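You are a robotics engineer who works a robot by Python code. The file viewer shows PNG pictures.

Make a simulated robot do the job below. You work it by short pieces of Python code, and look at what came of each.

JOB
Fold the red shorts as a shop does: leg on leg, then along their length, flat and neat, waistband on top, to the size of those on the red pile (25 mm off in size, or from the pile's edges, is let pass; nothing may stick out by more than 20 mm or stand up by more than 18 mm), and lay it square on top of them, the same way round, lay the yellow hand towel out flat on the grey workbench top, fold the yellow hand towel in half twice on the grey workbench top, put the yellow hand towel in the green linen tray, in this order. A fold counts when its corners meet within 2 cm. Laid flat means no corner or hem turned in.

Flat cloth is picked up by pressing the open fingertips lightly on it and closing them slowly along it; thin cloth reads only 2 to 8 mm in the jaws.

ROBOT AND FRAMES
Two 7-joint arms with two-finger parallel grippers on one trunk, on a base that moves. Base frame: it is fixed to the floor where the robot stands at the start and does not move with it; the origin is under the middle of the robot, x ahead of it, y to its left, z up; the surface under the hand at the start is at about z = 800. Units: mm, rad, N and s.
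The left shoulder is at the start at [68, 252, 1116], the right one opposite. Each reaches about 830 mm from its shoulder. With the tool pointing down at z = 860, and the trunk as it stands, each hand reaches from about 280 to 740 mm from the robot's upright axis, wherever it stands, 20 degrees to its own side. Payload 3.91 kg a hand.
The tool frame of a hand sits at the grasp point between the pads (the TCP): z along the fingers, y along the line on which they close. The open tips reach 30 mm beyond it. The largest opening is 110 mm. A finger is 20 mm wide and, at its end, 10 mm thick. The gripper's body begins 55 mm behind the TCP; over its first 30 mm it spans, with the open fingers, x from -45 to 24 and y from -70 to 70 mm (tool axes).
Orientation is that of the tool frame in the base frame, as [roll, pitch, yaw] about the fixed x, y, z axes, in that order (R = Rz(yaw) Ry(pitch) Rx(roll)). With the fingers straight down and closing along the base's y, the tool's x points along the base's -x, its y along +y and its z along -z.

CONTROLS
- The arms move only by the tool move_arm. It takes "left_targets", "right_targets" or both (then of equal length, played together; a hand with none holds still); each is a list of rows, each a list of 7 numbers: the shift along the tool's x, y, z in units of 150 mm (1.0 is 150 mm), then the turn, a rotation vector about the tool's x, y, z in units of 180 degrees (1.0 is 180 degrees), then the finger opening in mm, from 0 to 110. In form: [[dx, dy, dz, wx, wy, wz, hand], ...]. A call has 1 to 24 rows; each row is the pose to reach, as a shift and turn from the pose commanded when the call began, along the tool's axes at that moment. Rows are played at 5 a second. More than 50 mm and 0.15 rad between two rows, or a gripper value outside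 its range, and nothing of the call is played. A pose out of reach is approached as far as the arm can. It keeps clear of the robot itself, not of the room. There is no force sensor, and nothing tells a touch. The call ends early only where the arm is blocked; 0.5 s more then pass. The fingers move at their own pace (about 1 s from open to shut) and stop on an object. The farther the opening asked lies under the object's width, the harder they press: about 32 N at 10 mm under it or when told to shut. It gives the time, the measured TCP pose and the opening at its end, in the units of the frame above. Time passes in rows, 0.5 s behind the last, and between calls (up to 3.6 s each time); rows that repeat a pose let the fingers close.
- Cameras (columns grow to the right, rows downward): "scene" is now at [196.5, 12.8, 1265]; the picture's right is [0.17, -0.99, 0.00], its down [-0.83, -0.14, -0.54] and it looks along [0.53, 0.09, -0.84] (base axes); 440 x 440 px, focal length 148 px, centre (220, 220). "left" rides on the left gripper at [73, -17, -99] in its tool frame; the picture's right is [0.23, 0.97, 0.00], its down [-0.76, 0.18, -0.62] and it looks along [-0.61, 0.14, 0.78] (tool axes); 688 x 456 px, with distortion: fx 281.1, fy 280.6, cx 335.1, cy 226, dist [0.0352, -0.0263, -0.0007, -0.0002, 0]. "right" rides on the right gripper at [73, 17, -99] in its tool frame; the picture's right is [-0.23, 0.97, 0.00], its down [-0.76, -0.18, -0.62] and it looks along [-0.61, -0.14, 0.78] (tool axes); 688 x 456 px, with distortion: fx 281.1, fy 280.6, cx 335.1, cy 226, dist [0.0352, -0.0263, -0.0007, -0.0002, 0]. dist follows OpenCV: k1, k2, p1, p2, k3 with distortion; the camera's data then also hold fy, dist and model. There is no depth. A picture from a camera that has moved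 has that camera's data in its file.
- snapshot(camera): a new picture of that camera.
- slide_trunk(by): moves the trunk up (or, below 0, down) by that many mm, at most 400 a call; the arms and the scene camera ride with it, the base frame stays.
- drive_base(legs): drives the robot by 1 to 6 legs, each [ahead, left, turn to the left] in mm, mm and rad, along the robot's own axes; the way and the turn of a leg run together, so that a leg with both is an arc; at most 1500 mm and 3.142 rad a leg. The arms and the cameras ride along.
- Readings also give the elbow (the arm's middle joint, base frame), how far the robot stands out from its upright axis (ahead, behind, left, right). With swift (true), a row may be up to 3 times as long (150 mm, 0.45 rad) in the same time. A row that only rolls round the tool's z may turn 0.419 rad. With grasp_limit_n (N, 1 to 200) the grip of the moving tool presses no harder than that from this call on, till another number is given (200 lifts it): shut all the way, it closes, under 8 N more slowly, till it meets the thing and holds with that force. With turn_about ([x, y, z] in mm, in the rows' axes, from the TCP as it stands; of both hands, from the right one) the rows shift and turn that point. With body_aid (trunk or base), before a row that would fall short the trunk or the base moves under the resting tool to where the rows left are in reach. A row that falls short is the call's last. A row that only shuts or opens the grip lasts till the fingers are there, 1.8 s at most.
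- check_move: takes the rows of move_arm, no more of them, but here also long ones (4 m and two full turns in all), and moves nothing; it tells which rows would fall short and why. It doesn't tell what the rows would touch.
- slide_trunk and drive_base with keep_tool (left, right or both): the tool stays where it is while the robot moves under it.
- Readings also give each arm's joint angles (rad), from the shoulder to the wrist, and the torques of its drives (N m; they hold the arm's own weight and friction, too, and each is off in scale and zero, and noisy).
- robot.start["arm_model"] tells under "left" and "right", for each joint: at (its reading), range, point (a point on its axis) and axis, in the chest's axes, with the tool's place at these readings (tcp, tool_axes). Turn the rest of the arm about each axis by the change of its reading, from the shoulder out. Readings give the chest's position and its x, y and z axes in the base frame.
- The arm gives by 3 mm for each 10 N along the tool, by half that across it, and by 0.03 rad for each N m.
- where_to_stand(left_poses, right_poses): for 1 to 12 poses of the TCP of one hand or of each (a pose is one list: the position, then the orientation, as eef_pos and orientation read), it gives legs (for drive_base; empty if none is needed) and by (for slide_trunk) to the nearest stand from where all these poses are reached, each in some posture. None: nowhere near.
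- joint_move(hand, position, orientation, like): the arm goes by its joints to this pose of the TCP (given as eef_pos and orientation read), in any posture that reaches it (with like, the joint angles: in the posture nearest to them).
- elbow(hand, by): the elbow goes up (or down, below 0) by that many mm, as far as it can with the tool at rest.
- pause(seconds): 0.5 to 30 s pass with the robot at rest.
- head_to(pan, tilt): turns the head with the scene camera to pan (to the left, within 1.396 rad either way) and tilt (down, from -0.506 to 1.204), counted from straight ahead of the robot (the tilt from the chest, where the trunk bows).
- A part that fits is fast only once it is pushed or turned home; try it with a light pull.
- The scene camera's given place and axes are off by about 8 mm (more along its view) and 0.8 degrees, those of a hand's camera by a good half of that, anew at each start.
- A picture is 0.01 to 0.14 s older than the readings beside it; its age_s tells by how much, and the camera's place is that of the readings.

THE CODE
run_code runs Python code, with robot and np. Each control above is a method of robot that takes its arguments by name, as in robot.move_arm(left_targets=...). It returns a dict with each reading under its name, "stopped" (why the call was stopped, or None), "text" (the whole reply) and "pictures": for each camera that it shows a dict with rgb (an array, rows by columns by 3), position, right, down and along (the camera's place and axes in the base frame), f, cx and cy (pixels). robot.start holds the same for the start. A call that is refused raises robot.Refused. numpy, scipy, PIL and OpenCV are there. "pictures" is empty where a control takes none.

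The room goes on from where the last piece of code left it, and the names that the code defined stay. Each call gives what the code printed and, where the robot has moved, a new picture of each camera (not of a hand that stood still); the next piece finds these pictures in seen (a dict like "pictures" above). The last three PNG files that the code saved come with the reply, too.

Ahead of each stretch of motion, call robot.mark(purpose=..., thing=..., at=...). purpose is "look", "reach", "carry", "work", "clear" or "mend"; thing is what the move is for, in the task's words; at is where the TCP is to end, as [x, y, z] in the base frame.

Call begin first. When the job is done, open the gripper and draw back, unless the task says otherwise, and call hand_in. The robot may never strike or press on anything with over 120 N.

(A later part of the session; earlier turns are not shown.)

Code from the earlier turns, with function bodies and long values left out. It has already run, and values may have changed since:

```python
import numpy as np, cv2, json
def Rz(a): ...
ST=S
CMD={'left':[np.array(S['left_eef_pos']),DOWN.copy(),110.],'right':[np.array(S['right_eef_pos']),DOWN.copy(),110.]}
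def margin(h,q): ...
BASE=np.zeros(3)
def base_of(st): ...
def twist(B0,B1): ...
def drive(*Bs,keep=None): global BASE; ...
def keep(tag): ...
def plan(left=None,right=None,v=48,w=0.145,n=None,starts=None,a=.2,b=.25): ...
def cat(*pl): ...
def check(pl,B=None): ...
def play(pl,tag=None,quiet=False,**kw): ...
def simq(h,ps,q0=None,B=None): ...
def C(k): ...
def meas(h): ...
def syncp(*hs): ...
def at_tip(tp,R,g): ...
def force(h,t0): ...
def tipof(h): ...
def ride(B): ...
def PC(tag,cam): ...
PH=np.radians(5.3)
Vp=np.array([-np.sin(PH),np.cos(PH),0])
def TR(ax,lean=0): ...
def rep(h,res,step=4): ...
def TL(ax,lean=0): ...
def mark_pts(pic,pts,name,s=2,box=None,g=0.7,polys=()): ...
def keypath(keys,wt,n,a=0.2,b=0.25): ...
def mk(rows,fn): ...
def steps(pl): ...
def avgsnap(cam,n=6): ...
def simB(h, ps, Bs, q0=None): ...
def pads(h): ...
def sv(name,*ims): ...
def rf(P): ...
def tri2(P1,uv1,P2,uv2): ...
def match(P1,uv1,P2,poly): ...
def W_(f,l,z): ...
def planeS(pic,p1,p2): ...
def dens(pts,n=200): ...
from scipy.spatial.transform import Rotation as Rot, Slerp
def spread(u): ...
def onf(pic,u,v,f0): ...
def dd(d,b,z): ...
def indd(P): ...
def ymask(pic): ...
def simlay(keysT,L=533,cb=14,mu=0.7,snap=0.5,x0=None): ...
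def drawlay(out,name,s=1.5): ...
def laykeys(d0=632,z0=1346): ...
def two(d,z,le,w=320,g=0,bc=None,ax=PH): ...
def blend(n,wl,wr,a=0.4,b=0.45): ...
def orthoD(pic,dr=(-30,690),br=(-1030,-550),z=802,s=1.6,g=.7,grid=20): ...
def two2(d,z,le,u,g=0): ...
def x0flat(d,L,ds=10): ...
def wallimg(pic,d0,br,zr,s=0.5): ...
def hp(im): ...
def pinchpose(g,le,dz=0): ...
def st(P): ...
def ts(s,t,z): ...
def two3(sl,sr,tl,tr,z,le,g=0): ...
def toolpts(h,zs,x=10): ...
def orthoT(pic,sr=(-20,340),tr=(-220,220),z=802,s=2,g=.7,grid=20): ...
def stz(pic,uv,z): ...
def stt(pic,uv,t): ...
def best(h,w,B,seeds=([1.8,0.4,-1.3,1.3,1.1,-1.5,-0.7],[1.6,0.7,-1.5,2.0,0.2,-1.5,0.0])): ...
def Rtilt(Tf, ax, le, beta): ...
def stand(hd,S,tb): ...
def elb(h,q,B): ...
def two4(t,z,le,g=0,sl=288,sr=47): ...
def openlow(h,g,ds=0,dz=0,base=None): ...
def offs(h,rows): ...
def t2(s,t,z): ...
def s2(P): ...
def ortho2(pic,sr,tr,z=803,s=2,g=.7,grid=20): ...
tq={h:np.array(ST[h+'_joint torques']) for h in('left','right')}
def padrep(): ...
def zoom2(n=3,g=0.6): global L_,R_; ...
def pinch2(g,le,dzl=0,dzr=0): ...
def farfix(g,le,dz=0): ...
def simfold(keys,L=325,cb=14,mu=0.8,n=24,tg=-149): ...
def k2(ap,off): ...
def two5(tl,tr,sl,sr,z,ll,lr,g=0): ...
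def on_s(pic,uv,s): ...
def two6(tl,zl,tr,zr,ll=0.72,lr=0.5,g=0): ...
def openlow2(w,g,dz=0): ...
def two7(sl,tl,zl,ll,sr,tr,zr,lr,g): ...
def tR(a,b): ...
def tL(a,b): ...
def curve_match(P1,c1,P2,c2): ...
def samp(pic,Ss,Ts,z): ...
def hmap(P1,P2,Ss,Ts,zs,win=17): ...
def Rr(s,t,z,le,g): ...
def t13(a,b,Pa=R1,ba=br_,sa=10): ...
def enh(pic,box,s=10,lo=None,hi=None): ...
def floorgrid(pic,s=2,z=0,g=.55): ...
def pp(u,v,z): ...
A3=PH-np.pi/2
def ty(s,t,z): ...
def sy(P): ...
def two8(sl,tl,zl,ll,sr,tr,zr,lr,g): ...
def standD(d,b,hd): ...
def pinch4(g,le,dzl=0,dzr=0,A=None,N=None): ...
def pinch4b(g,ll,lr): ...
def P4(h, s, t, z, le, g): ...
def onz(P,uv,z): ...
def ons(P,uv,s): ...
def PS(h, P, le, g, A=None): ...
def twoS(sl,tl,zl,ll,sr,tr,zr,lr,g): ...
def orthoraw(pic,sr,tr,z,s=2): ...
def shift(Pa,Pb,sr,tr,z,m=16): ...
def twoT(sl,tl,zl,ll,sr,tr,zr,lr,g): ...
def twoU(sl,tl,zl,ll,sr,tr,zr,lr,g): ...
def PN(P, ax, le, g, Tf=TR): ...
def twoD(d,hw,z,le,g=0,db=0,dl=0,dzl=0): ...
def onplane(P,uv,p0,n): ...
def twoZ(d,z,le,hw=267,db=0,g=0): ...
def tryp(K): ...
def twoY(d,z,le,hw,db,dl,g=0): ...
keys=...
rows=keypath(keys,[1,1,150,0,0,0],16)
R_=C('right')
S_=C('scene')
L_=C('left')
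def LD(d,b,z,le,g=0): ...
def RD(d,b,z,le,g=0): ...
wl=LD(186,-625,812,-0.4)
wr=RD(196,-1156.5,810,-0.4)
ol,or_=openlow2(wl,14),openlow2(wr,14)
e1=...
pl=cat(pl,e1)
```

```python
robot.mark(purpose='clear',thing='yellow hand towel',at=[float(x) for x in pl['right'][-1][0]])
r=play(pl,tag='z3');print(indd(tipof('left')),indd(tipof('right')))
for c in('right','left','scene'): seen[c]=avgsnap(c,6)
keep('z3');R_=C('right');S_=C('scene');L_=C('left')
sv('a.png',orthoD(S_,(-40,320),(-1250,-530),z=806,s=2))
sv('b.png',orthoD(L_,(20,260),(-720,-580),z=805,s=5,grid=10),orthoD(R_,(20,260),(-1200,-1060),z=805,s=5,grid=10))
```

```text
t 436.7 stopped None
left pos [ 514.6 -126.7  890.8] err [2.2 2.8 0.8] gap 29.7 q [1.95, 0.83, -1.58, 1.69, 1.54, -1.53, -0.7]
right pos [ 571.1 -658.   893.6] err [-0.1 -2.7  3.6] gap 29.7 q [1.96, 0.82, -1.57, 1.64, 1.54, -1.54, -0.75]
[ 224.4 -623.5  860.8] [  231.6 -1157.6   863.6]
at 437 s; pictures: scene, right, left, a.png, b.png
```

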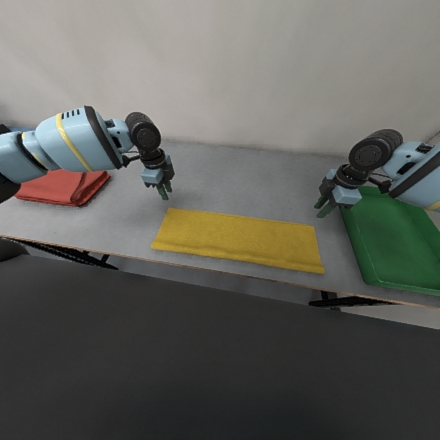

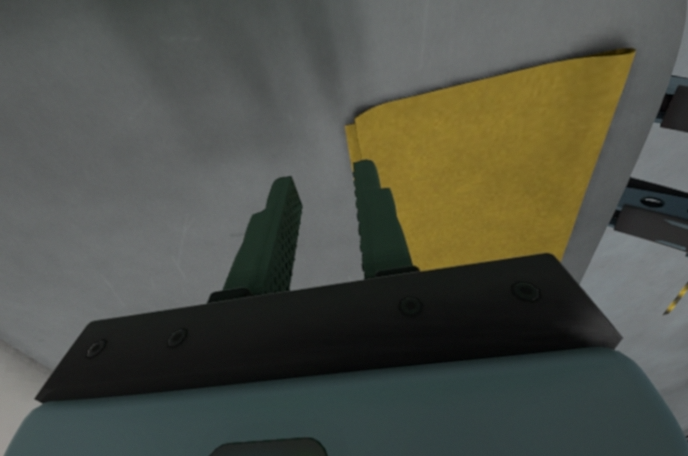

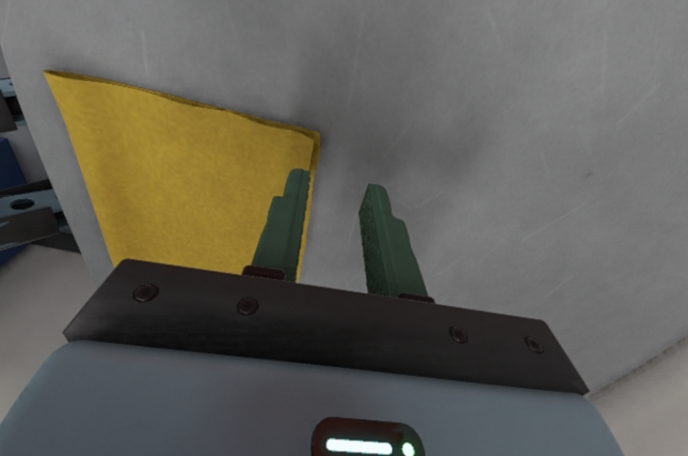

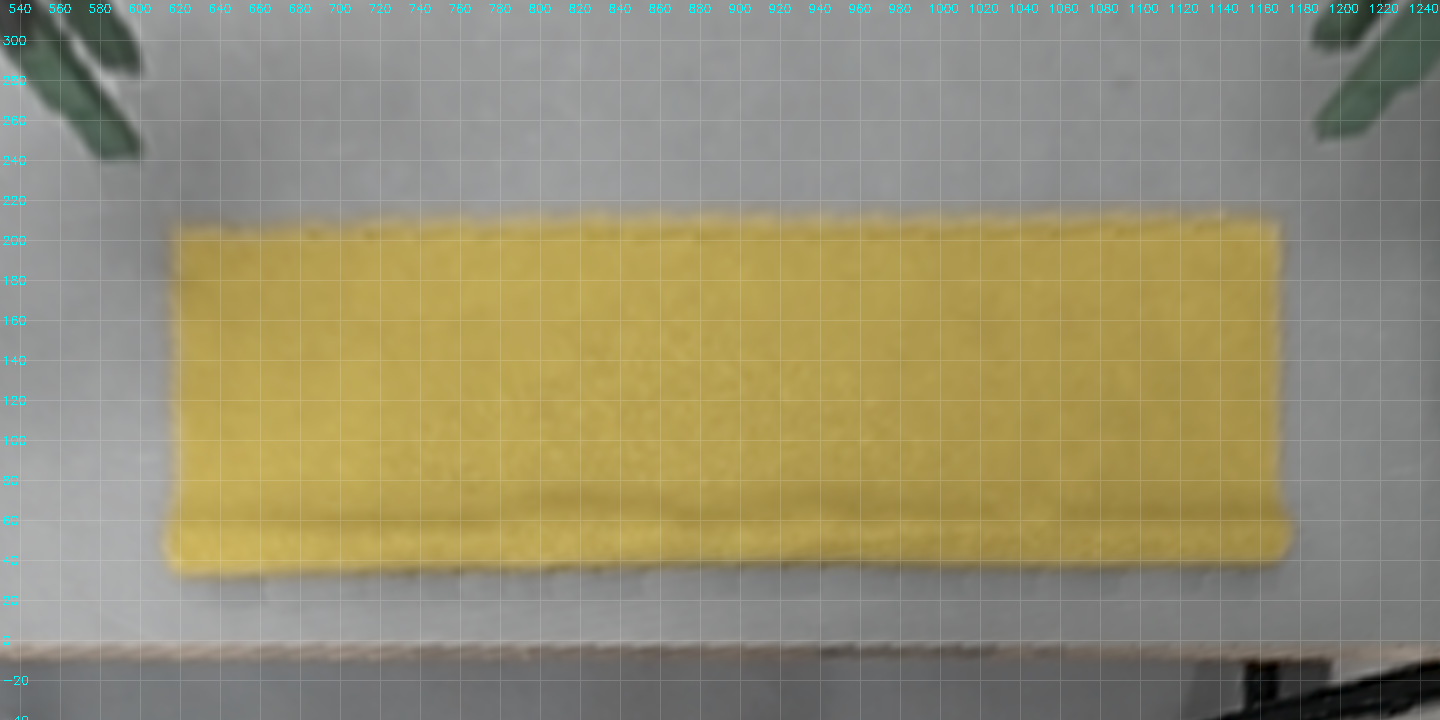

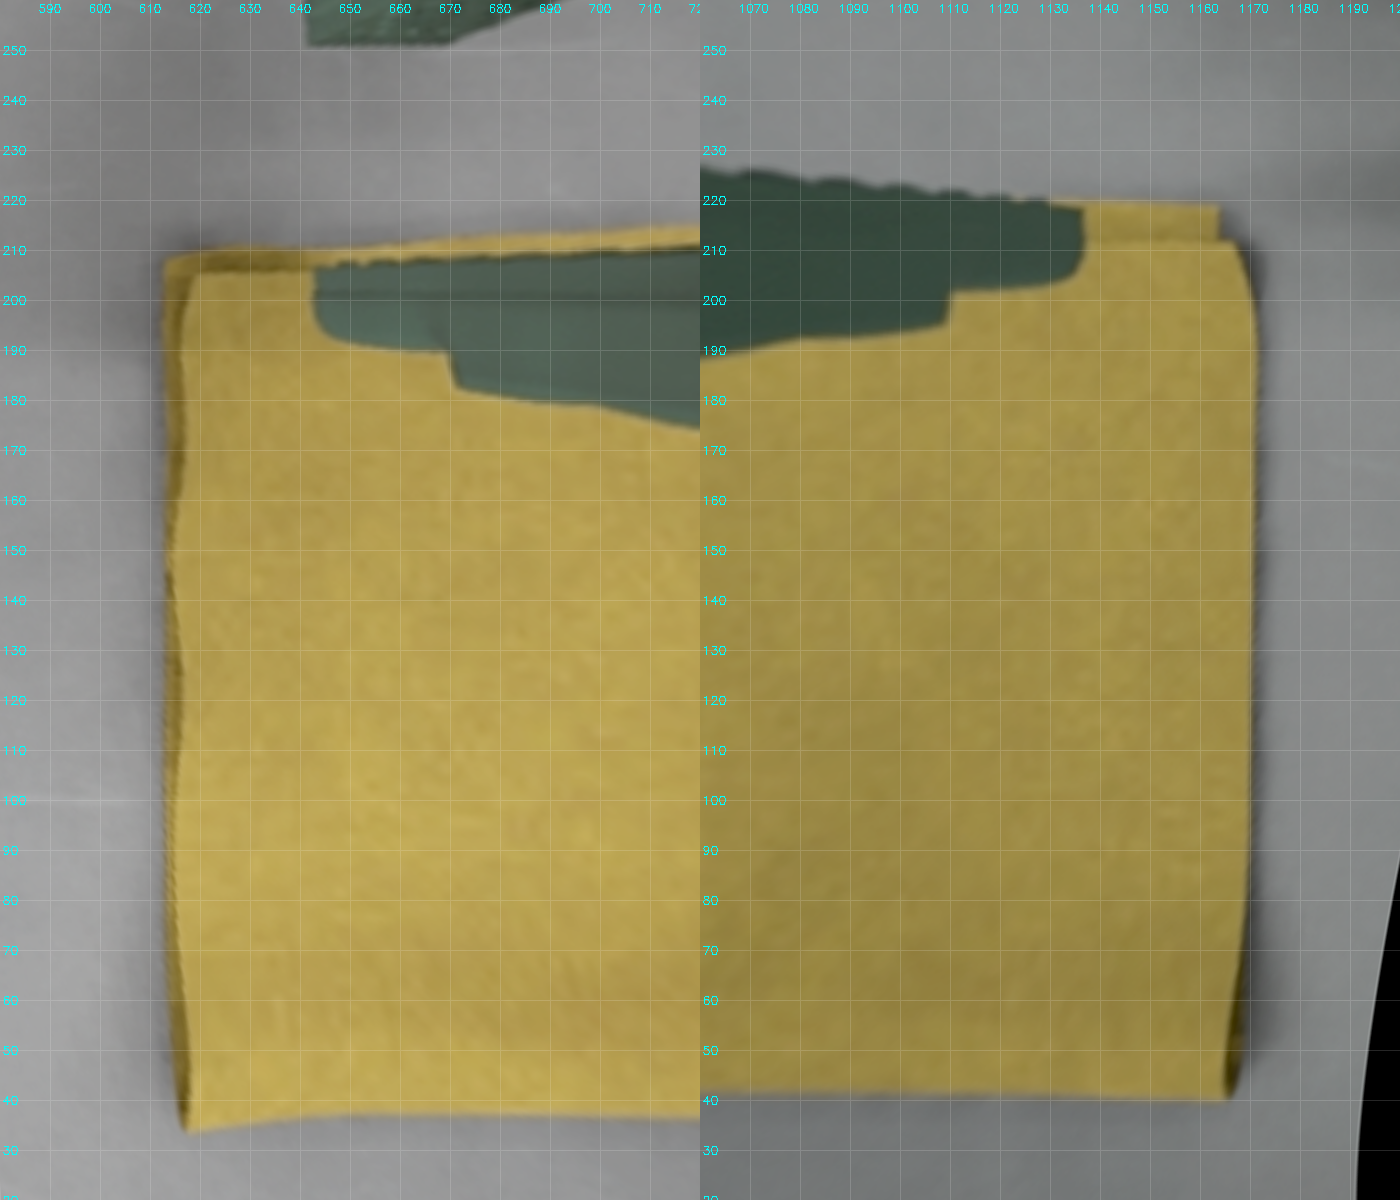

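```python
def twoF(dl,dr,b,z,le,g=0,dbl=0,dzl=0): return at_tip(dd(dl,b+dbl,z+dzl),TL(A3,le),g),at_tip(dd(dr,b,z),TR(A3,le),g)
hov=twoF(191,59,-624,850,0.04,48)
ml=(dd(215,-615,900),Rz(-0.8)@TL(PH,0),40);mr=(dd(110,-880,915),Rz(-0.7)@TR(PH,0),40)
pa=plan(left=[ml,hov[0]],right=[mr,hov[1]],v=40);steps(pa);check(pa)
qe={}
for h in pa: qe[h]=rep(h,simq(h,pa[h]))
p1=mk(keypath([(191,59,-645,802,0.04),(191,59,-690,855,0.0),(192,61,-770,908,-0.1),(194,63,-905,915,-0.15)],[0,0,1,1,0],14),twoF)
for h in pa: qe[h]=rep(h,simq(h,p1[h],q0=qe[h]));print('elbow',indd(elb(h,qe[h],BASE)))
check(p1)
B3=standD(-300,-1010,0)
p3=mk(keypath([(194,63,-1028,915,-0.15),(197,66,-1075,875,-0.3),(198,67,-1120,838,-0.38),(198,67,-1143,815,-0.4)],[0,0,1,1,0],10),twoF)
for h in pa: q=rep(h,simB(h,p3[h],B3,q0=qe[h]));print('elbow',indd(elb(h,q,B3)))
check(p3,B3)
```

```text
left rows 19 max step 5.2 mm 0.102 rad
right rows 19 max step 39.2 mm 0.115 rad
rows 19 | right hand would fall short: row 15, 16, 17, 18, 19 (row 15: the arm would meet the robot's body; short by 21.0 mm and 0.07 rad; no clear posture reaches the last pose from here; it does with the base 0.0 mm ahead and 100.0 to the left; it does with the tool turned by [0.524, 0.052, 0.0] rad about the base axes; with body_aid the robot looks for a place from which the rows are in reach)
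left maxerr 0.0 minmargin [0.99 1.24 0.96 0.64 1.33 0.47 0.81] maxstep 0.1 end [ 1.94  0.94 -1.6   1.88  1.49 -1.44 -2.2 ]
right maxerr 46.6 minmargin [0.99 0.02 0.97 0.59 1.33 0.41 1.34] maxstep 0.2 end [ 1.85 -0.38 -1.57  1.29  1.36 -1.47  1.66]
left maxerr 0.0 minmargin [0.89 0.47 0.93 0.65 1.29 0.31 0.86] maxstep 0.08 end [ 2.08  0.07 -1.59  1.43  1.57 -1.7  -1.78]
elbow [ 102.8 -644.  1137.1]
right maxerr 28.0 minmargin [1.08 0.02 1.   0.37 1.4  0.36 1.23] maxstep 0.12 end [ 1.85  0.39 -1.36  2.15  1.46 -1.64  1.72]
elbow [   79.6 -1240.3  1069.5]
rows 14 | right hand would fall short: row 1, 2, 3, 4 (row 1: the arm would meet the robot's body; short by 61.0 mm and 0.175 rad; another posture of the arm reaches the last pose; with body_aid the robot looks for a place from which the rows are in reach)
left maxerr 30.5 minmargin [0.89 0.02 0.85 0.8  1.3  0.17 1.07] maxstep 0.19 end [ 1.81 -0.38 -1.57  0.86  1.2  -1.77 -1.91]
elbow [  57.9 -910.1 1056.6]
right maxerr 0.0 minmargin [1.14 0.82 1.19 0.21 1.42 0.39 1.29] maxstep 0.08 end [ 1.52  0.96 -1.37  2.29  1.3  -1.2   1.28]
elbow [  -42.  -1517.3  1024. ]
rows 10 | left hand would fall short: row 6, 7, 8, 9, 10 (row 6: the arm would meet the robot's body; short by 13.0 mm and 0.017 rad; no clear posture reaches the last pose from here; it does with the base 0.0 mm ahead and -100.0 to the left; it does with the tool turned by [-0.332, -0.367, -0.14] rad about the base axes; with body_aid the robot looks for a place from which the rows are in reach)
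at 437 s; pictures: scene
```

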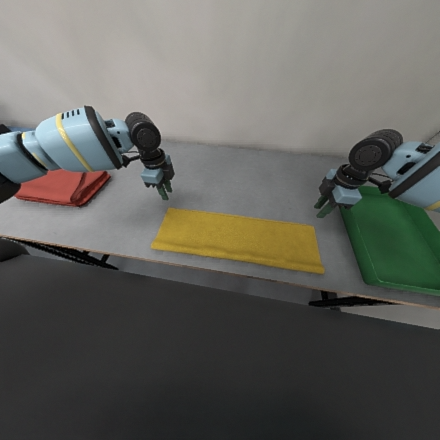

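```python
def okq(h,q,e): return e<1 and q[1]>-0.27 and 0.8<q[3]<2.42 and q[5]>-1.95 and margin(h,q).min()>0.05
q0s={'left':np.array([1.9,0.8,-1.55,1.8,1.45,-1.5,-1.8]),'right':np.array([1.85,0.3,-1.55,1.8,1.4,-1.5,1.2])}
for hd,d0 in((0,-300),(-20,-280),(-35,-250),(-50,-225)):
    B=standD(d0,-900,hd);print('heading',hd)
    for z,le in((802,0.04),(1000,-0.1),(815,-0.35)):
        good=[]
        for db in range(200,-520,-30):
            w=twoF(195,63,-900+db,z,le);ok=True
            for h,x in zip(('left','right'),w):
                (q,e),=simB(h,[x],B,q0=q0s[h]);ok&=okq(h,q,e)
            if ok: good.append(db)
        print('  ',z,le,good[:1],good[-1:],len(good))
```

```text
heading 0
   802 0.04 [140] [-130] 10
   1000 -0.1 [170] [-100] 10
   815 -0.35 [200] [-70] 10
heading -20
   802 0.04 [20] [-280] 11
   1000 -0.1 [50] [-250] 11
   815 -0.35 [110] [-220] 12
heading -35
   802 0.04 [-40] [-370] 12
   1000 -0.1 [-40] [-340] 11
   815 -0.35 [50] [-280] 12
heading -50
   802 0.04 [-130] [-460] 12
   1000 -0.1 [-100] [-430] 12
   815 -0.35 [-40] [-370] 12
at 437 s; pictures: none, as the robot has not moved
```

```python
B4=standD(-285,-650,-21);B5=standD(-285,-935,-21)
rd=ride(B4);print({h:indd(rd[h][0]) for h in rd})
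hov=twoF(191,59,-624,850,0.04,48)
pa=plan(left=[hov[0]],right=[(dd(75,-850,905),Rz(-0.95)@TR(PH,0),40),hov[1]],v=42,starts=rd)
qe={}
for h in pa: qe[h]=rep(h,simB(h,pa[h],B4))
check(pa,B4)
p1=mk(keypath([(191,59,-645,802,0.04),(191,59,-690,855,0.0),(192,61,-780,945,-0.05),(194,63,-850,1005,-0.1),(194,63,-900,1015,-0.12)],[0,0,1,1,0],14),twoF)
for h in pa: qe[h]=rep(h,simB(h,p1[h],B4,q0=qe[h]));print('elbow',indd(elb(h,qe[h],B4)))
check(p1,B4)
p3=mk(keypath([(194,63,-900,1015,-0.12),(194,63,-1000,945,-0.2),(197,66,-1075,875,-0.3),(198,67,-1120,838,-0.35),(198,67,-1143,815,-0.35)],[0,0,1,1,0],14),twoF)
for h in pa: q=rep(h,simB(h,p3[h],B5,q0=qe[h]));print('elbow',indd(elb(h,q,B5)))
check(p3,B5)
fp={'left':[LD(60,-910,802,0.05,46)],'right':[RD(60,-1145,802,0.05,46)]}
for h in fp: rep(h,simB(h,fp[h]*2,B5))
check(fp,B5)
```

```text
{'left': array([ 298.5, -592.9,  890. ]), 'right': array([  120.9, -1091.3,   890. ])}
left maxerr 0.0 minmargin [1.01 1.24 0.94 0.41 1.33 0.48 1.48] maxstep 0.07 end [ 1.94  0.86 -1.62  2.1   1.43 -1.45 -1.52]
right maxerr 0.0 minmargin [1.01 0.16 0.95 0.49 1.33 0.39 1.47] maxstep 0.23 end [ 1.88 -0.24 -1.62  1.66  1.4  -1.62  1.53]
rows 14 | every row is in reach
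left maxerr 0.0 minmargin [0.73 0.26 0.9  0.5  1.16 0.18 1.35] maxstep 0.14 end [ 2.23 -0.14 -1.51  0.97  1.69 -1.82 -1.65]
elbow [ 140.4 -625.7 1189.2]
right maxerr 0.0 minmargin [0.91 0.24 0.87 0.48 1.08 0.24 1.49] maxstep 0.07 end [ 2.05  0.61 -1.23  2.03  1.78 -1.77  1.09]
elbow [ -100.8 -1169.8  1137.7]
rows 14 | every row is in reach
left maxerr 0.0 minmargin [0.74 0.22 0.82 0.52 1.07 0.16 1.32] maxstep 0.15 end [ 1.92 -0.18 -1.75  0.9   1.53 -1.72 -1.68]
elbow [ 134.9 -922.5 1082. ]
right maxerr 0.0 minmargin [0.74 0.25 0.96 0.46 1.09 0.45 1.49] maxstep 0.08 end [ 1.8   0.66 -1.61  2.01  1.5  -1.19  0.96]
elbow [ -121.1 -1460.6  1056.4]
rows 14 | every row is in reach
left maxerr 0.0 minmargin [1.31 1.13 0.96 0.08 1.75 0.38 2.5 ] maxstep 0.0 end [ 1.66  0.73 -1.61  2.43  1.11 -1.62  0.5 ]
right maxerr 0.0 minmargin [1.16 0.89 0.91 0.44 1.62 0.52 2.67] maxstep 0.0 end [ 1.81  0.49 -1.66  2.07  1.24 -1.48 -0.33]
rows 1 | every row is in reach
at 437 s; pictures: scene
```

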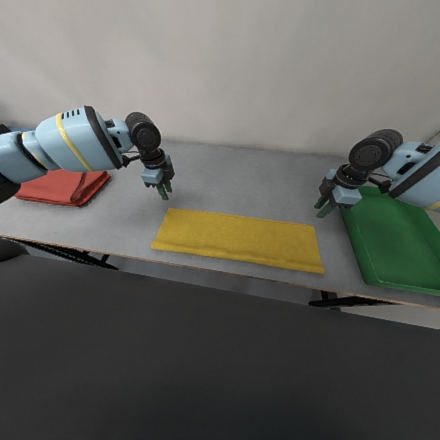

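```python
robot.mark(purpose='reach',thing='left end of the yellow hand towel',at=[float(x) for x in hov[1][0]])
r=drive(B4);print(indd([*BASE[:2],0]),np.degrees(BASE[2]-PH))
pa=plan(left=[hov[0]],right=[(dd(75,-850,905),Rz(-0.95)@TR(PH,0),40),hov[1]],v=42,a=.25,b=.35);steps(pa)
r=play(pa,tag='f0');print(indd(tipof('left')),indd(tipof('right')))
for c in('right','left','scene'): seen[c]=avgsnap(c,6)
keep('f0');R_=C('right');S_=C('scene');L_=C('left')
sv('b.png',orthoD(L_,(130,230),(-700,-580),z=805,s=6,grid=10),orthoD(R_,(20,120),(-700,-580),z=808,s=6,grid=10))
```

```text
t 439.5 stopped None
left pos [588.7 -89.1 891.5] err [5.  1.1 1.5] gap 29.7 q [1.95, 0.83, -1.58, 1.69, 1.54, -1.54, -0.7]
right pos [ 450.9 -604.1  892.5] err [ 1.4 -2.1  2.5] gap 29.7 q [1.96, 0.82, -1.57, 1.64, 1.54, -1.54, -0.76]
[-285.7 -646.7    0. ] -21.380759220305375
left rows 16 max step 9.4 mm 0.102 rad
right rows 16 max step 40.2 mm 0.109 rad
t 443.2 stopped None
left pos [ 483.8 -127.4  881.2] err [4.  1.9 1.2] gap 47.9 q [1.94, 0.86, -1.61, 2.09, 1.44, -1.46, -1.53]
right pos [ 350.5 -141.5  886.8] err [2.2 0.  6.8] gap 47.8 q [1.89, -0.23, -1.61, 1.67, 1.41, -1.62, 1.53]
[ 195.  -622.4  851.2] [  61.3 -624.1  856.8]
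at 443 s; pictures: scene, right, left, b.png
```

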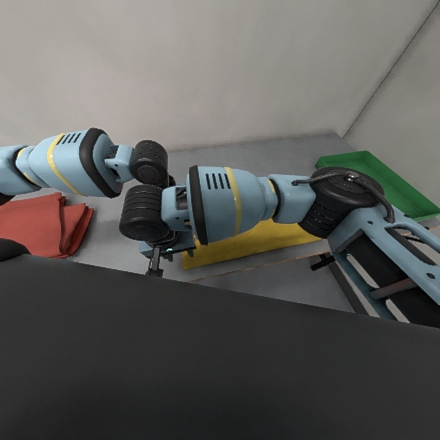

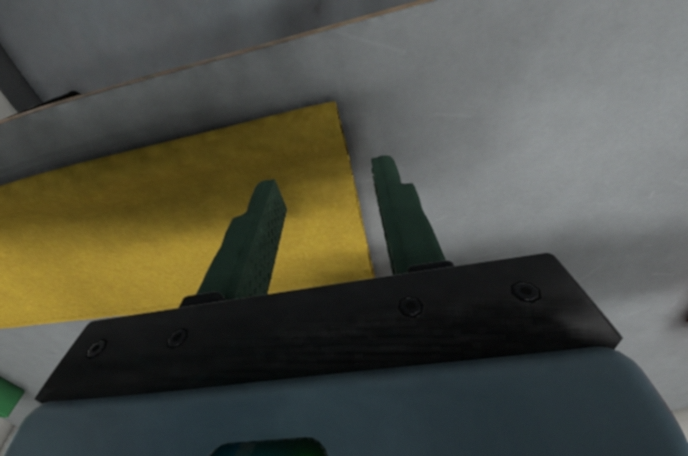

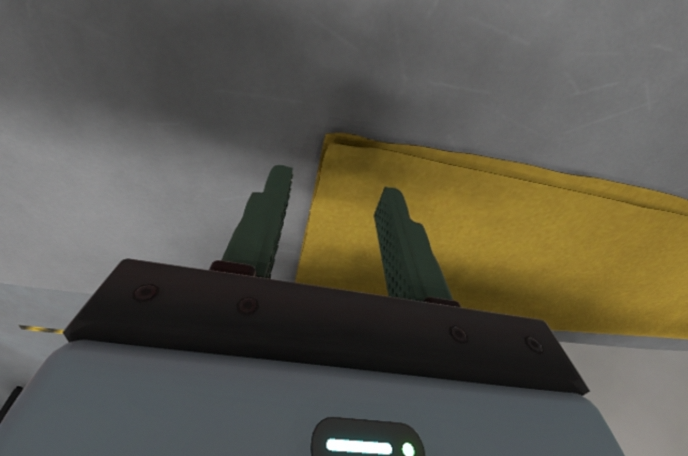

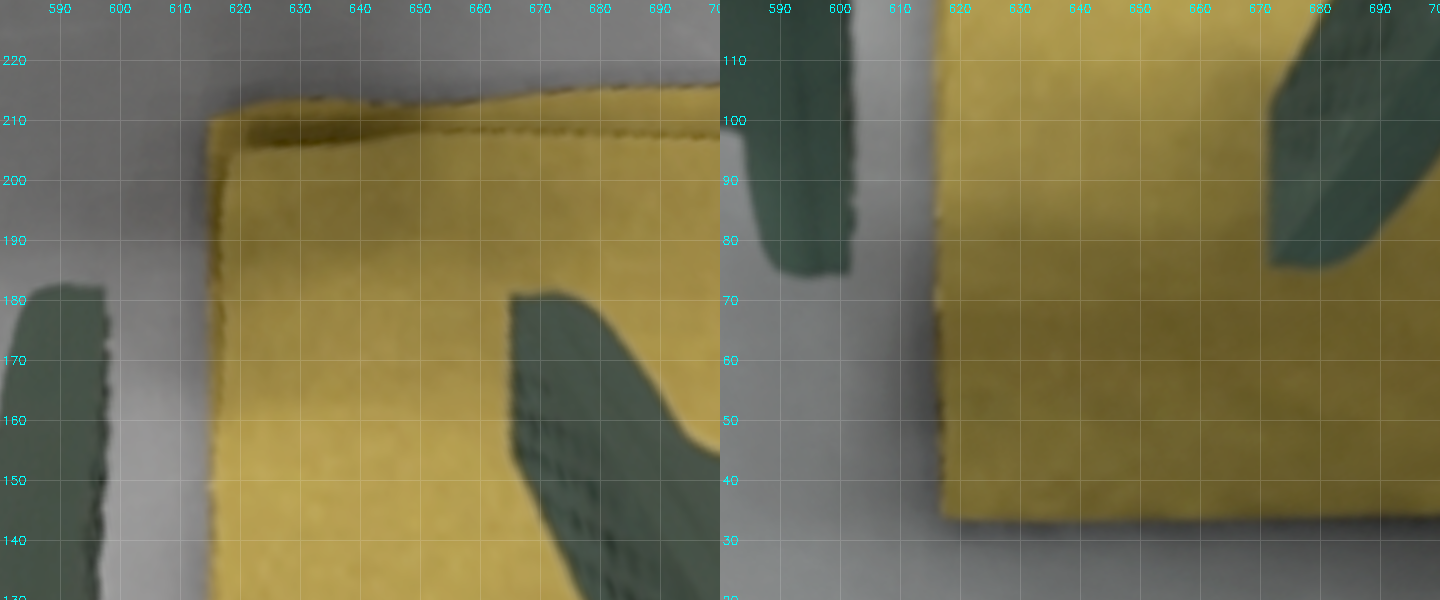

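```python
def padD():
    for h in('left','right'):
        p,R,g=meas(h);print(h,[indd(p).tolist() for p in pads(h)],force(h,tq[h]).round(1),'gap',g,Rot.from_matrix(R@CMD[h][1].T).as_rotvec().round(3))
for h in('left','right'): tq[h]=np.array(ST[h+'_joint torques'])
NL=dd(189.5,-652,799.3);NR=dd(53,-651,797)
def pin2(g,ll,lr=None): return PN(NL,A3,ll,g,TL),PN(NR,A3,ll if lr is None else lr,g,TR)
pl=blend(8,*pin2(48,0.03),0.3,0.6);steps(pl)
r=play(pl,tag='f1',quiet=True);padD();zoom2(4)
```

```text
left rows 8 max step 9.5 mm 0.002 rad
right rows 8 max step 10.0 mm 0.002 rad
left [[194.6, -649.9, 803.0], [194.7, -602.4, 801.6]] [ 1.6 -1.7  4.3] gap 47.5 [ 0.    0.01 -0.  ]
right [[53.2, -652.5, 802.6], [53.0, -604.7, 801.4]] [ 1.2 -0.6  0.5] gap 47.8 [0. 0. 0.]
at 445 s; pictures: scene, right, left, a.png
```

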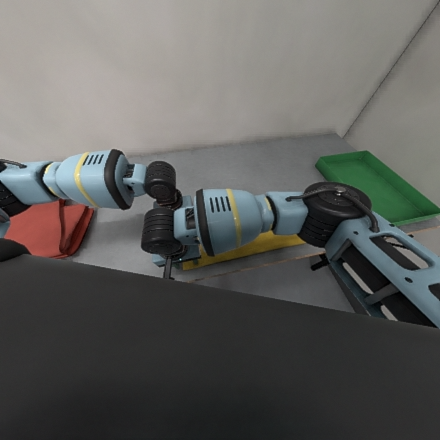

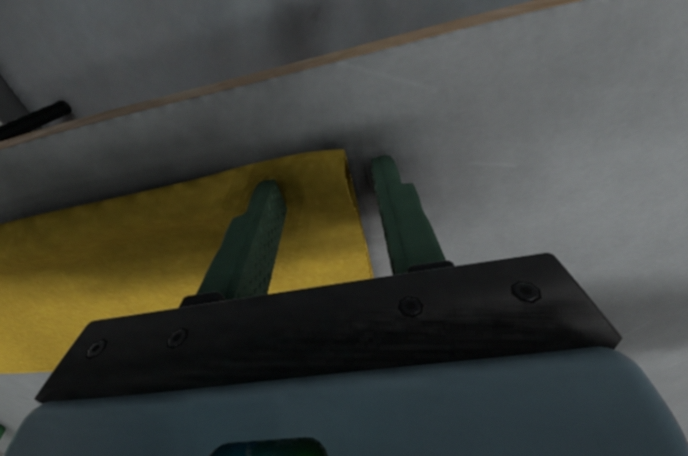

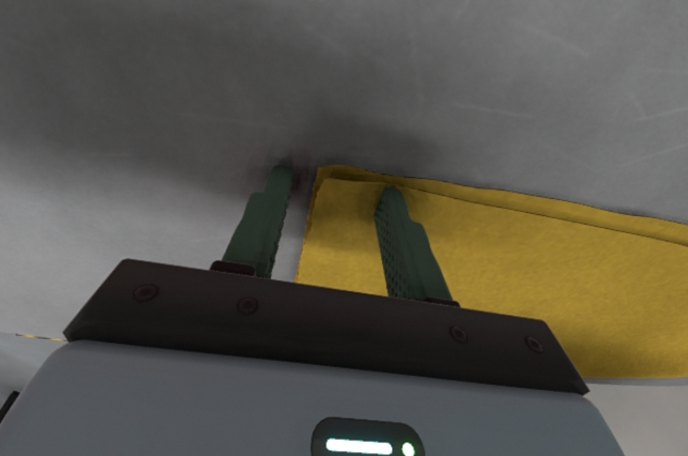

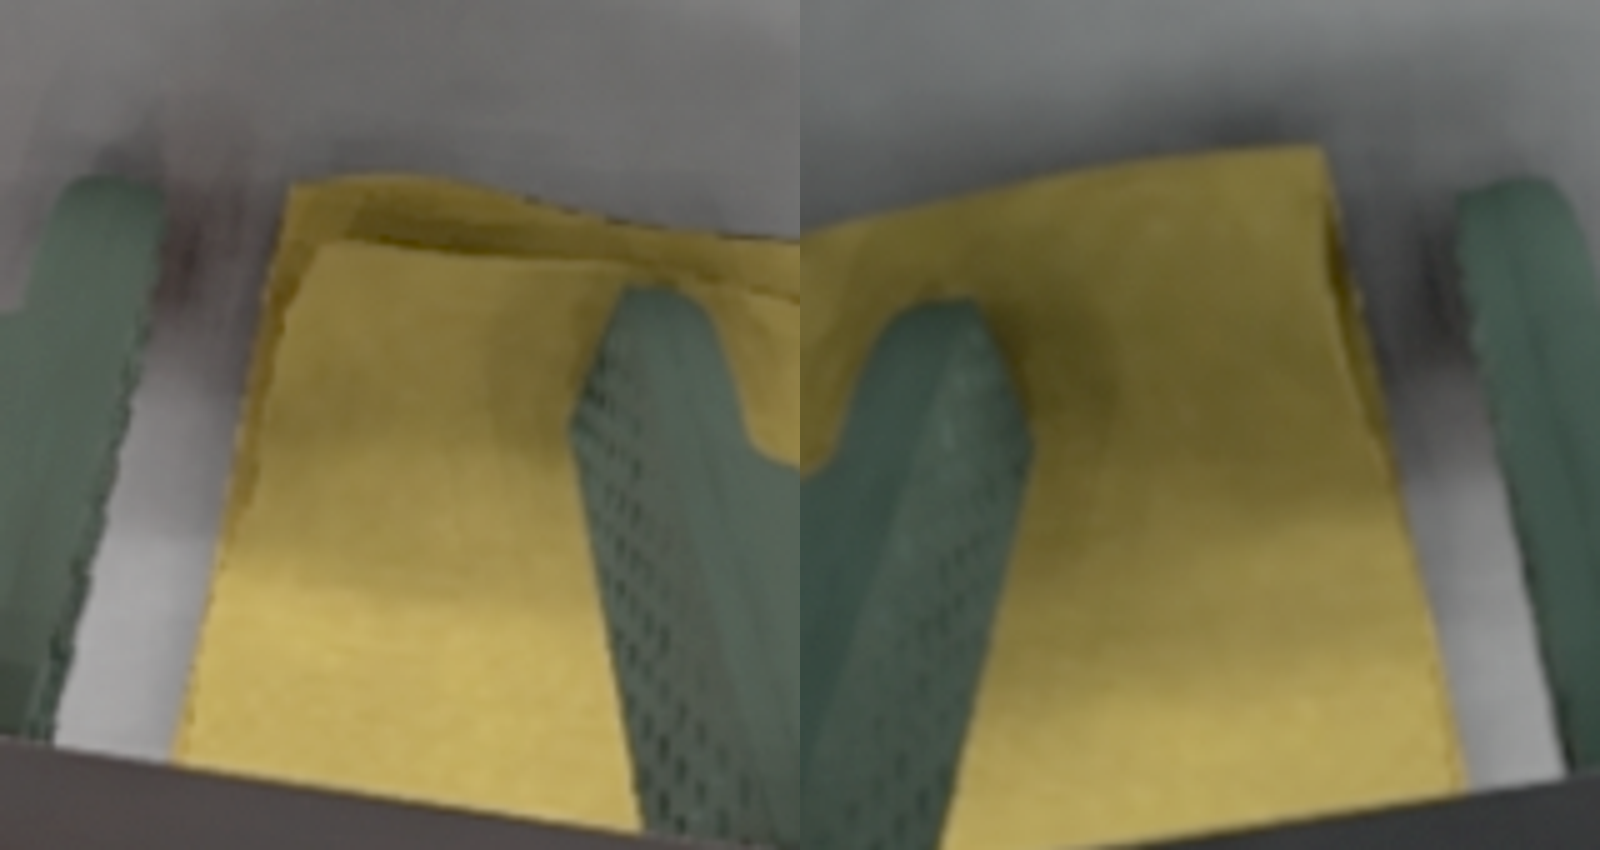

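```python
NL=dd(189.5,-652,798.5);NR=dd(53,-651,795.8)
ws=[pin2(g,le) for g,le in((48,.03),(43,.032),(38,.036),(34,.04),(30,.046),(26,.053),(22,.06),(22,.06))]
pl={'left':[w[0] for w in ws],'right':[w[1] for w in ws]};steps(pl)
r=play(pl,tag='f2',quiet=True);padD();zoom2(6);keep('f2')
sv('b.png',np.vstack([np.hstack([orthoD(PC(t,'left'),(150,230),(-730,-600),z=804,s=5,grid=10),orthoD(PC(t,'right'),(20,100),(-730,-600),z=806,s=5,grid=10)]) for t in('f0','f2')]))
```

```text
left rows 8 max step 2.4 mm 0.007 rad
right rows 8 max step 2.4 mm 0.007 rad
left [[193.9, -650.0, 803.1], [194.0, -627.7, 801.8]] [ 2.2 -1.8  4.6] gap 22.3 [ 0.    0.01 -0.  ]
right [[52.8, -651.9, 801.4], [52.7, -630.4, 800.2]] [2.7 2.9 0.8] gap 21.5 [0.   0.   0.01]
at 447 s; pictures: scene, right, left, a.png, b.png
```

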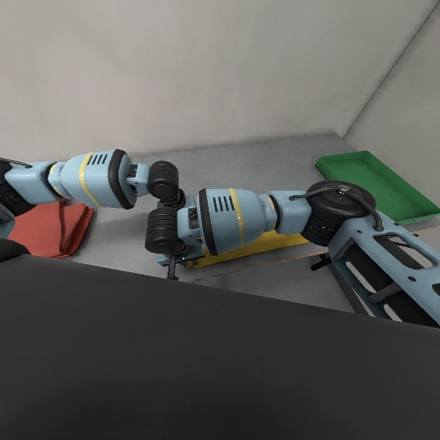

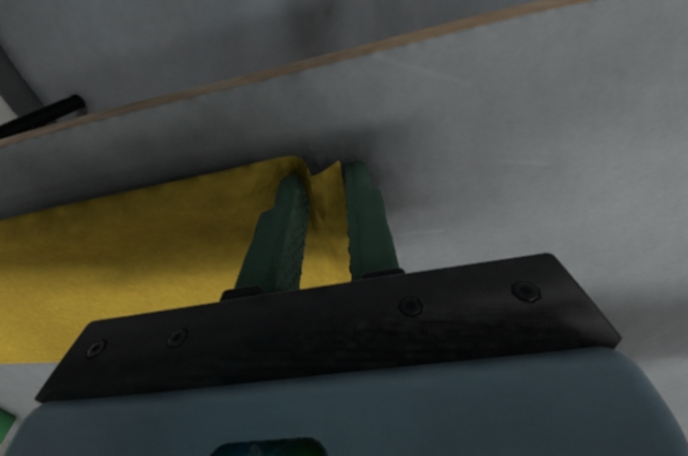

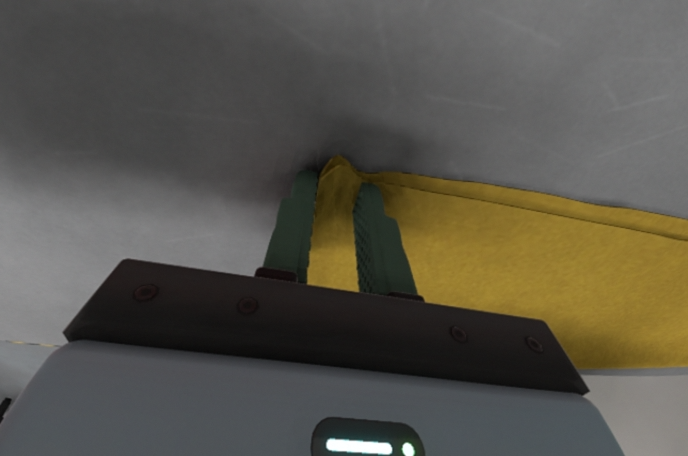

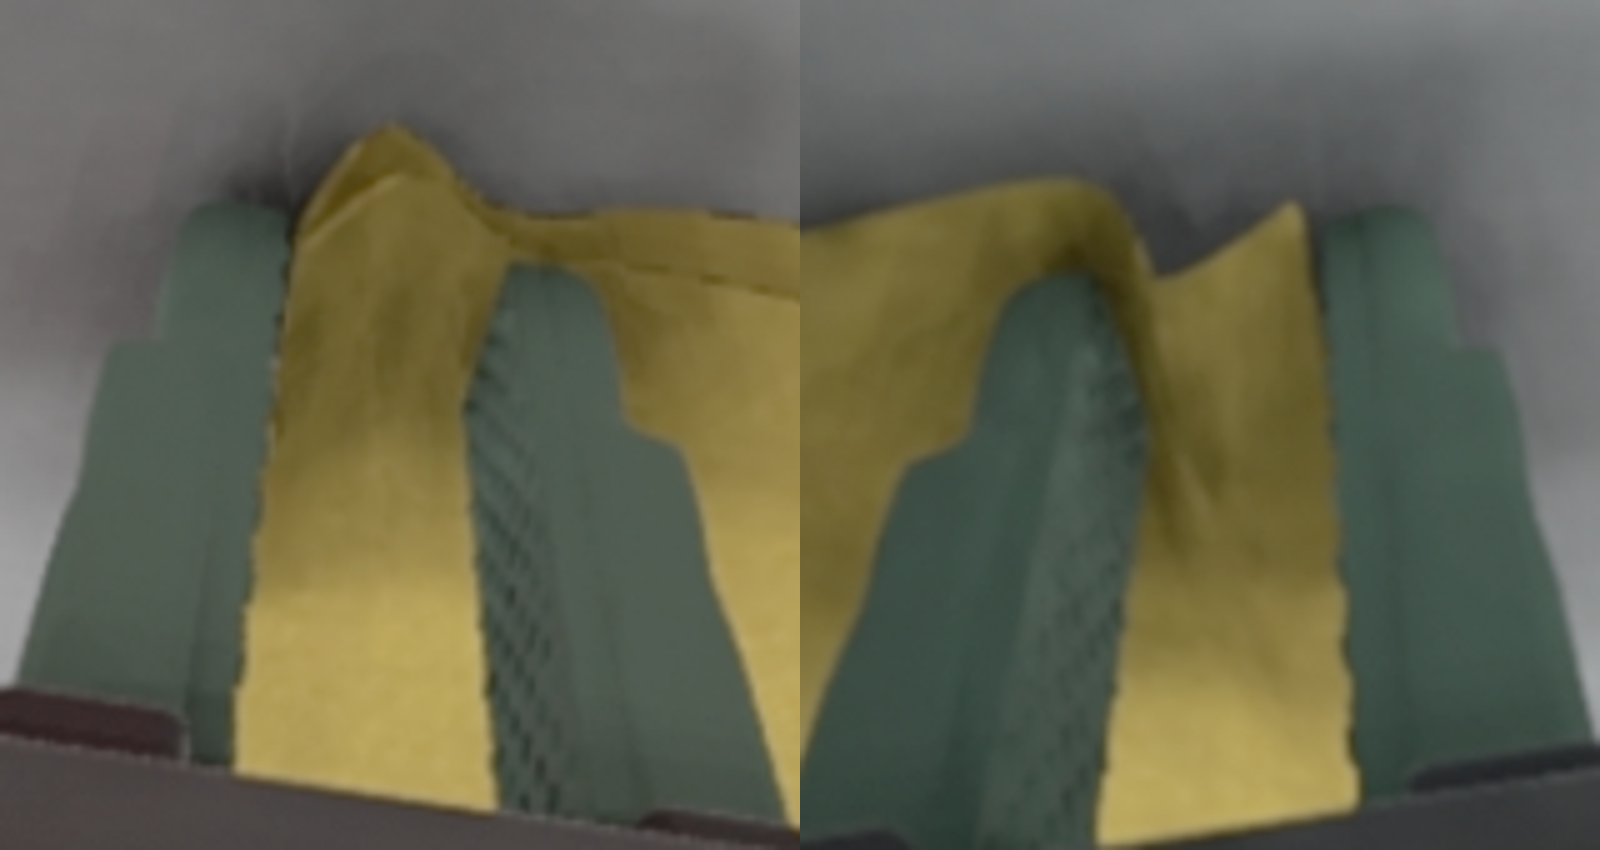

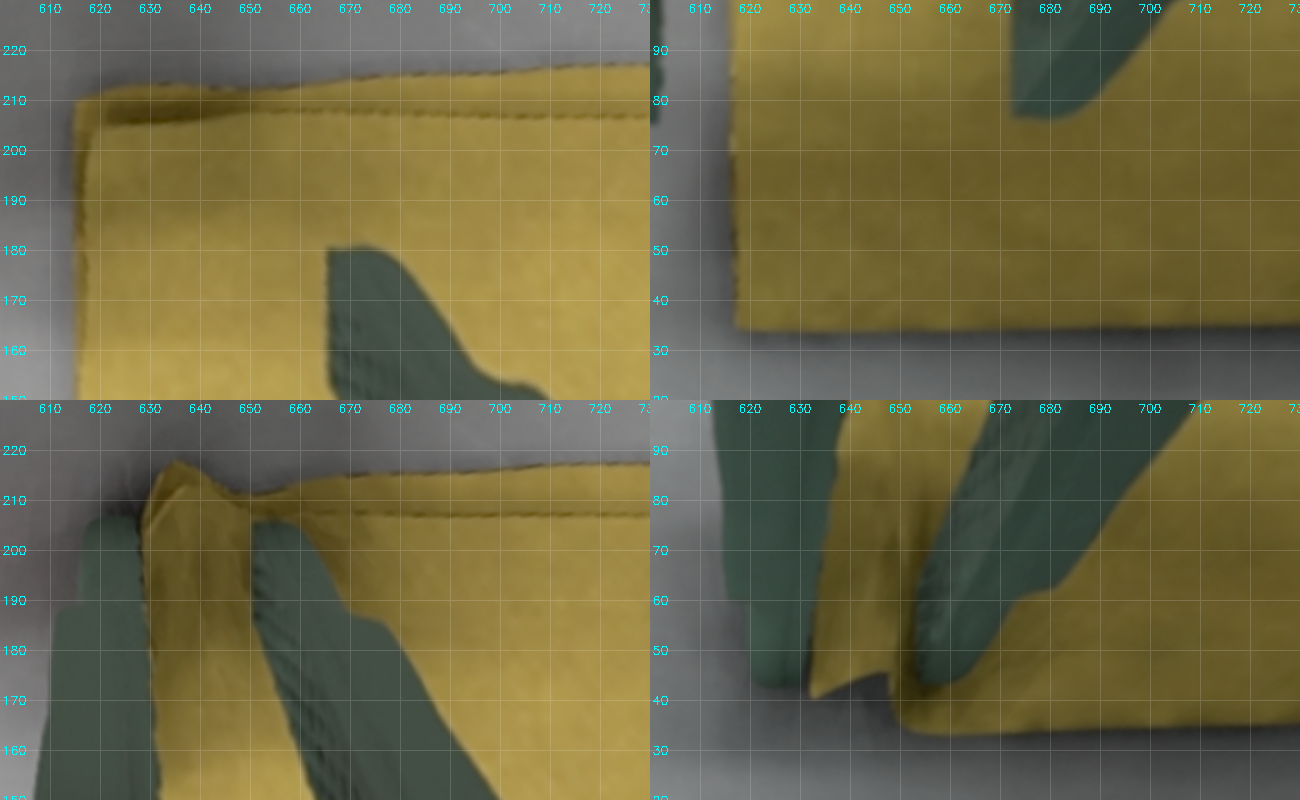

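```python
ws=[pin2(g,le) for g,le in((18,.07),(14,.08),(10,.09),(5,.09),(0,.09),(0,.09),(0,.09))]
pl={'left':[w[0] for w in ws],'right':[w[1] for w in ws]}
for dz,db in((5,0),(14,-3),(26,-12),(34,-20)):
    for h,w in zip(('left','right'),ws[-1]): pl[h].append((w[0]+Vp*db+[0,0,dz],w[1],0))
steps(pl)
r=play(pl,tag='f3',quiet=True);padD();zoom2(6);keep('f3')
```

```text
left rows 11 max step 15.0 mm 0.010 rad
right rows 11 max step 15.0 mm 0.010 rad
left [[193.6, -670.6, 835.3], [193.6, -667.0, 835.0]] [-1.   0.4  0.4] gap 3.6 [0.   0.01 0.  ]
right [[53.3, -674.0, 836.1], [53.2, -668.1, 835.6]] [ 2.5  1.9 -1.2] gap 5.9 [ 0.01 -0.    0.  ]
at 451 s; pictures: scene, right, left, a.png
```

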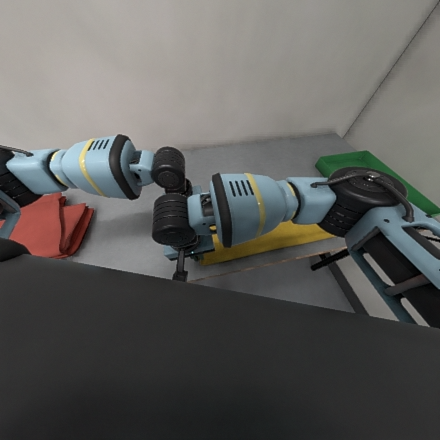

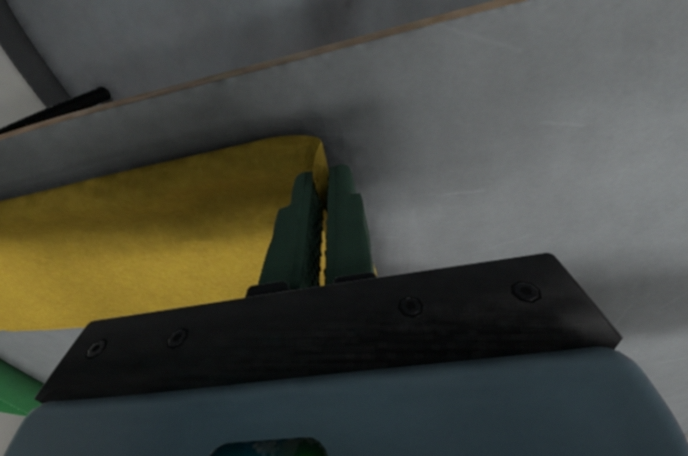

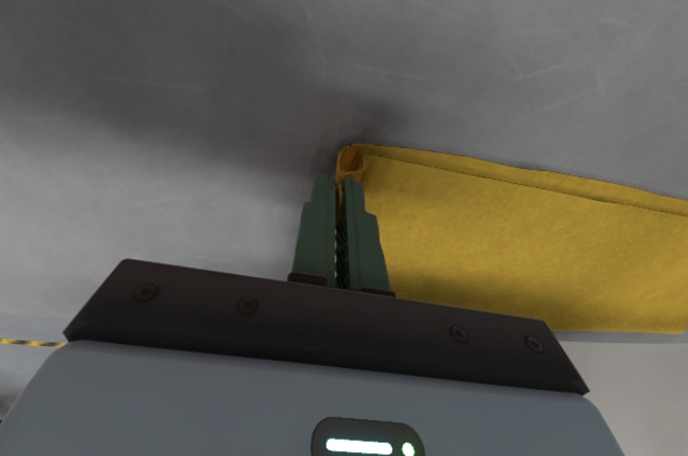

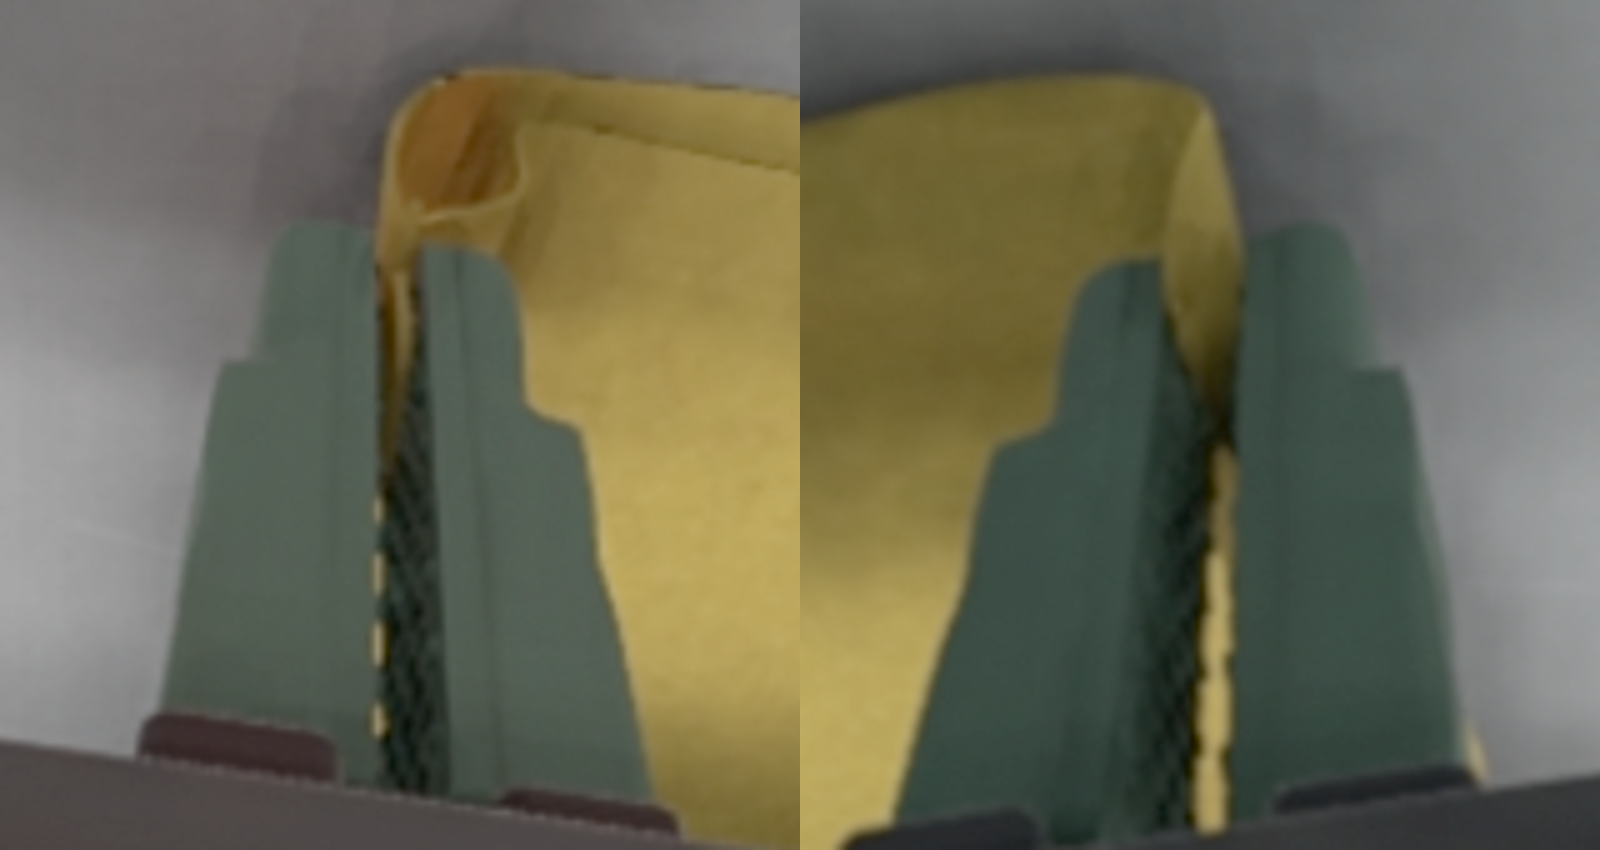

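```python
keys=[(189.5,53,-670,832,0.09),(190,54,-715,880,0.03),(191,56,-785,950,-0.04),(193,58,-850,1003,-0.1),(193,58,-900,1012,-0.12)]
p1=mk(keypath(keys,[0,0,1,1,0],13),twoF);steps(p1);check(p1)
for h in p1: rep(h,simq(h,p1[h]))
B5=standD(-280,-935,-21);print(twist(base_of(ST),B5))
```

```text
left rows 13 max step 29.1 mm 0.024 rad
right rows 13 max step 29.1 mm 0.024 rad
rows 13 | every row is in reach
left maxerr 0.0 minmargin [0.74 0.26 0.95 0.5  1.16 0.19 1.36] maxstep 0.14 end [ 2.23 -0.15 -1.51  0.97  1.69 -1.82 -1.65]
right maxerr 0.0 minmargin [0.9  0.3  0.9  0.46 1.07 0.26 1.47] maxstep 0.07 end [ 2.06  0.63 -1.25  2.05  1.79 -1.75  1.09]
[108.27952064283808, -268.4662125255908, 0.006741583835406184]
at 451 s; pictures: scene
```

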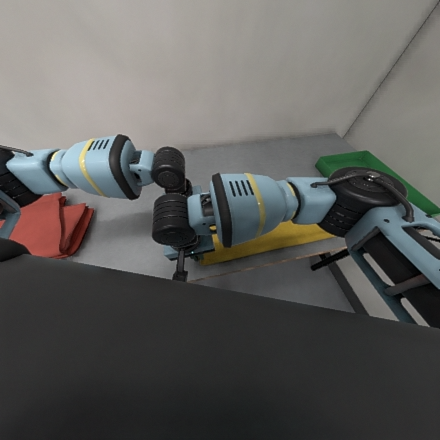

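```python
keys=[(189.5,53,-670,832,0.09),(190,55,-715,880,0.03),(190.5,58,-785,950,-0.04),(191,60,-850,1003,-0.1),(191,60,-900,1012,-0.12)]
p1=mk(keypath(keys,[0,0,1,1,0],13),twoF)
robot.mark(purpose='work',thing='yellow hand towel, second fold',at=[float(x) for x in twoF(198,67,-1143,815,-0.35)[1][0]])
r=play(p1,tag='f4',quiet=True);print(indd(tipof('left')),indd(tipof('right')))
r=drive(B5,keep='both');syncp();print(indd(tipof('left')),indd(tipof('right')),indd([*BASE[:2],0]),np.degrees(BASE[2]-PH))
for c in('right','left','scene'): seen[c]=avgsnap(c,6)
keep('f4');R_=C('right');S_=C('scene');L_=C('left')
sv('a.png',orthoD(S_,(-40,320),(-1300,-700),z=806,s=2))
sv('b.png',orthoD(L_,(20,260),(-1200,-840),z=805,s=2.4,grid=10),orthoD(R_,(20,260),(-1200,-840),z=805,s=2.4,grid=10))
```

```text
[ 197.  -897.4 1013.6] [  61.4 -904.5 1014.2]
t 460.5 stopped None
left pos [ 514.1 -402.2 1043.3] err [8.4 6.7 1.5] gap 3.1 q [2.17, 0.76, -1.42, 2.02, 1.78, -1.87, -1.49]
right pos [ 380.2 -421.5 1044.2] err [ 4.9 -0.5  2.4] gap 5.9 q [2.15, -0.17, -1.36, 1.72, 1.71, -1.62, 1.54]
[ 199.9 -894.1 1013.5] [  64.8 -900.9 1014.4] [-277.4 -929.8    0. ] -21.119469583785047
at 461 s; pictures: scene, right, left, a.png, b.png
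```

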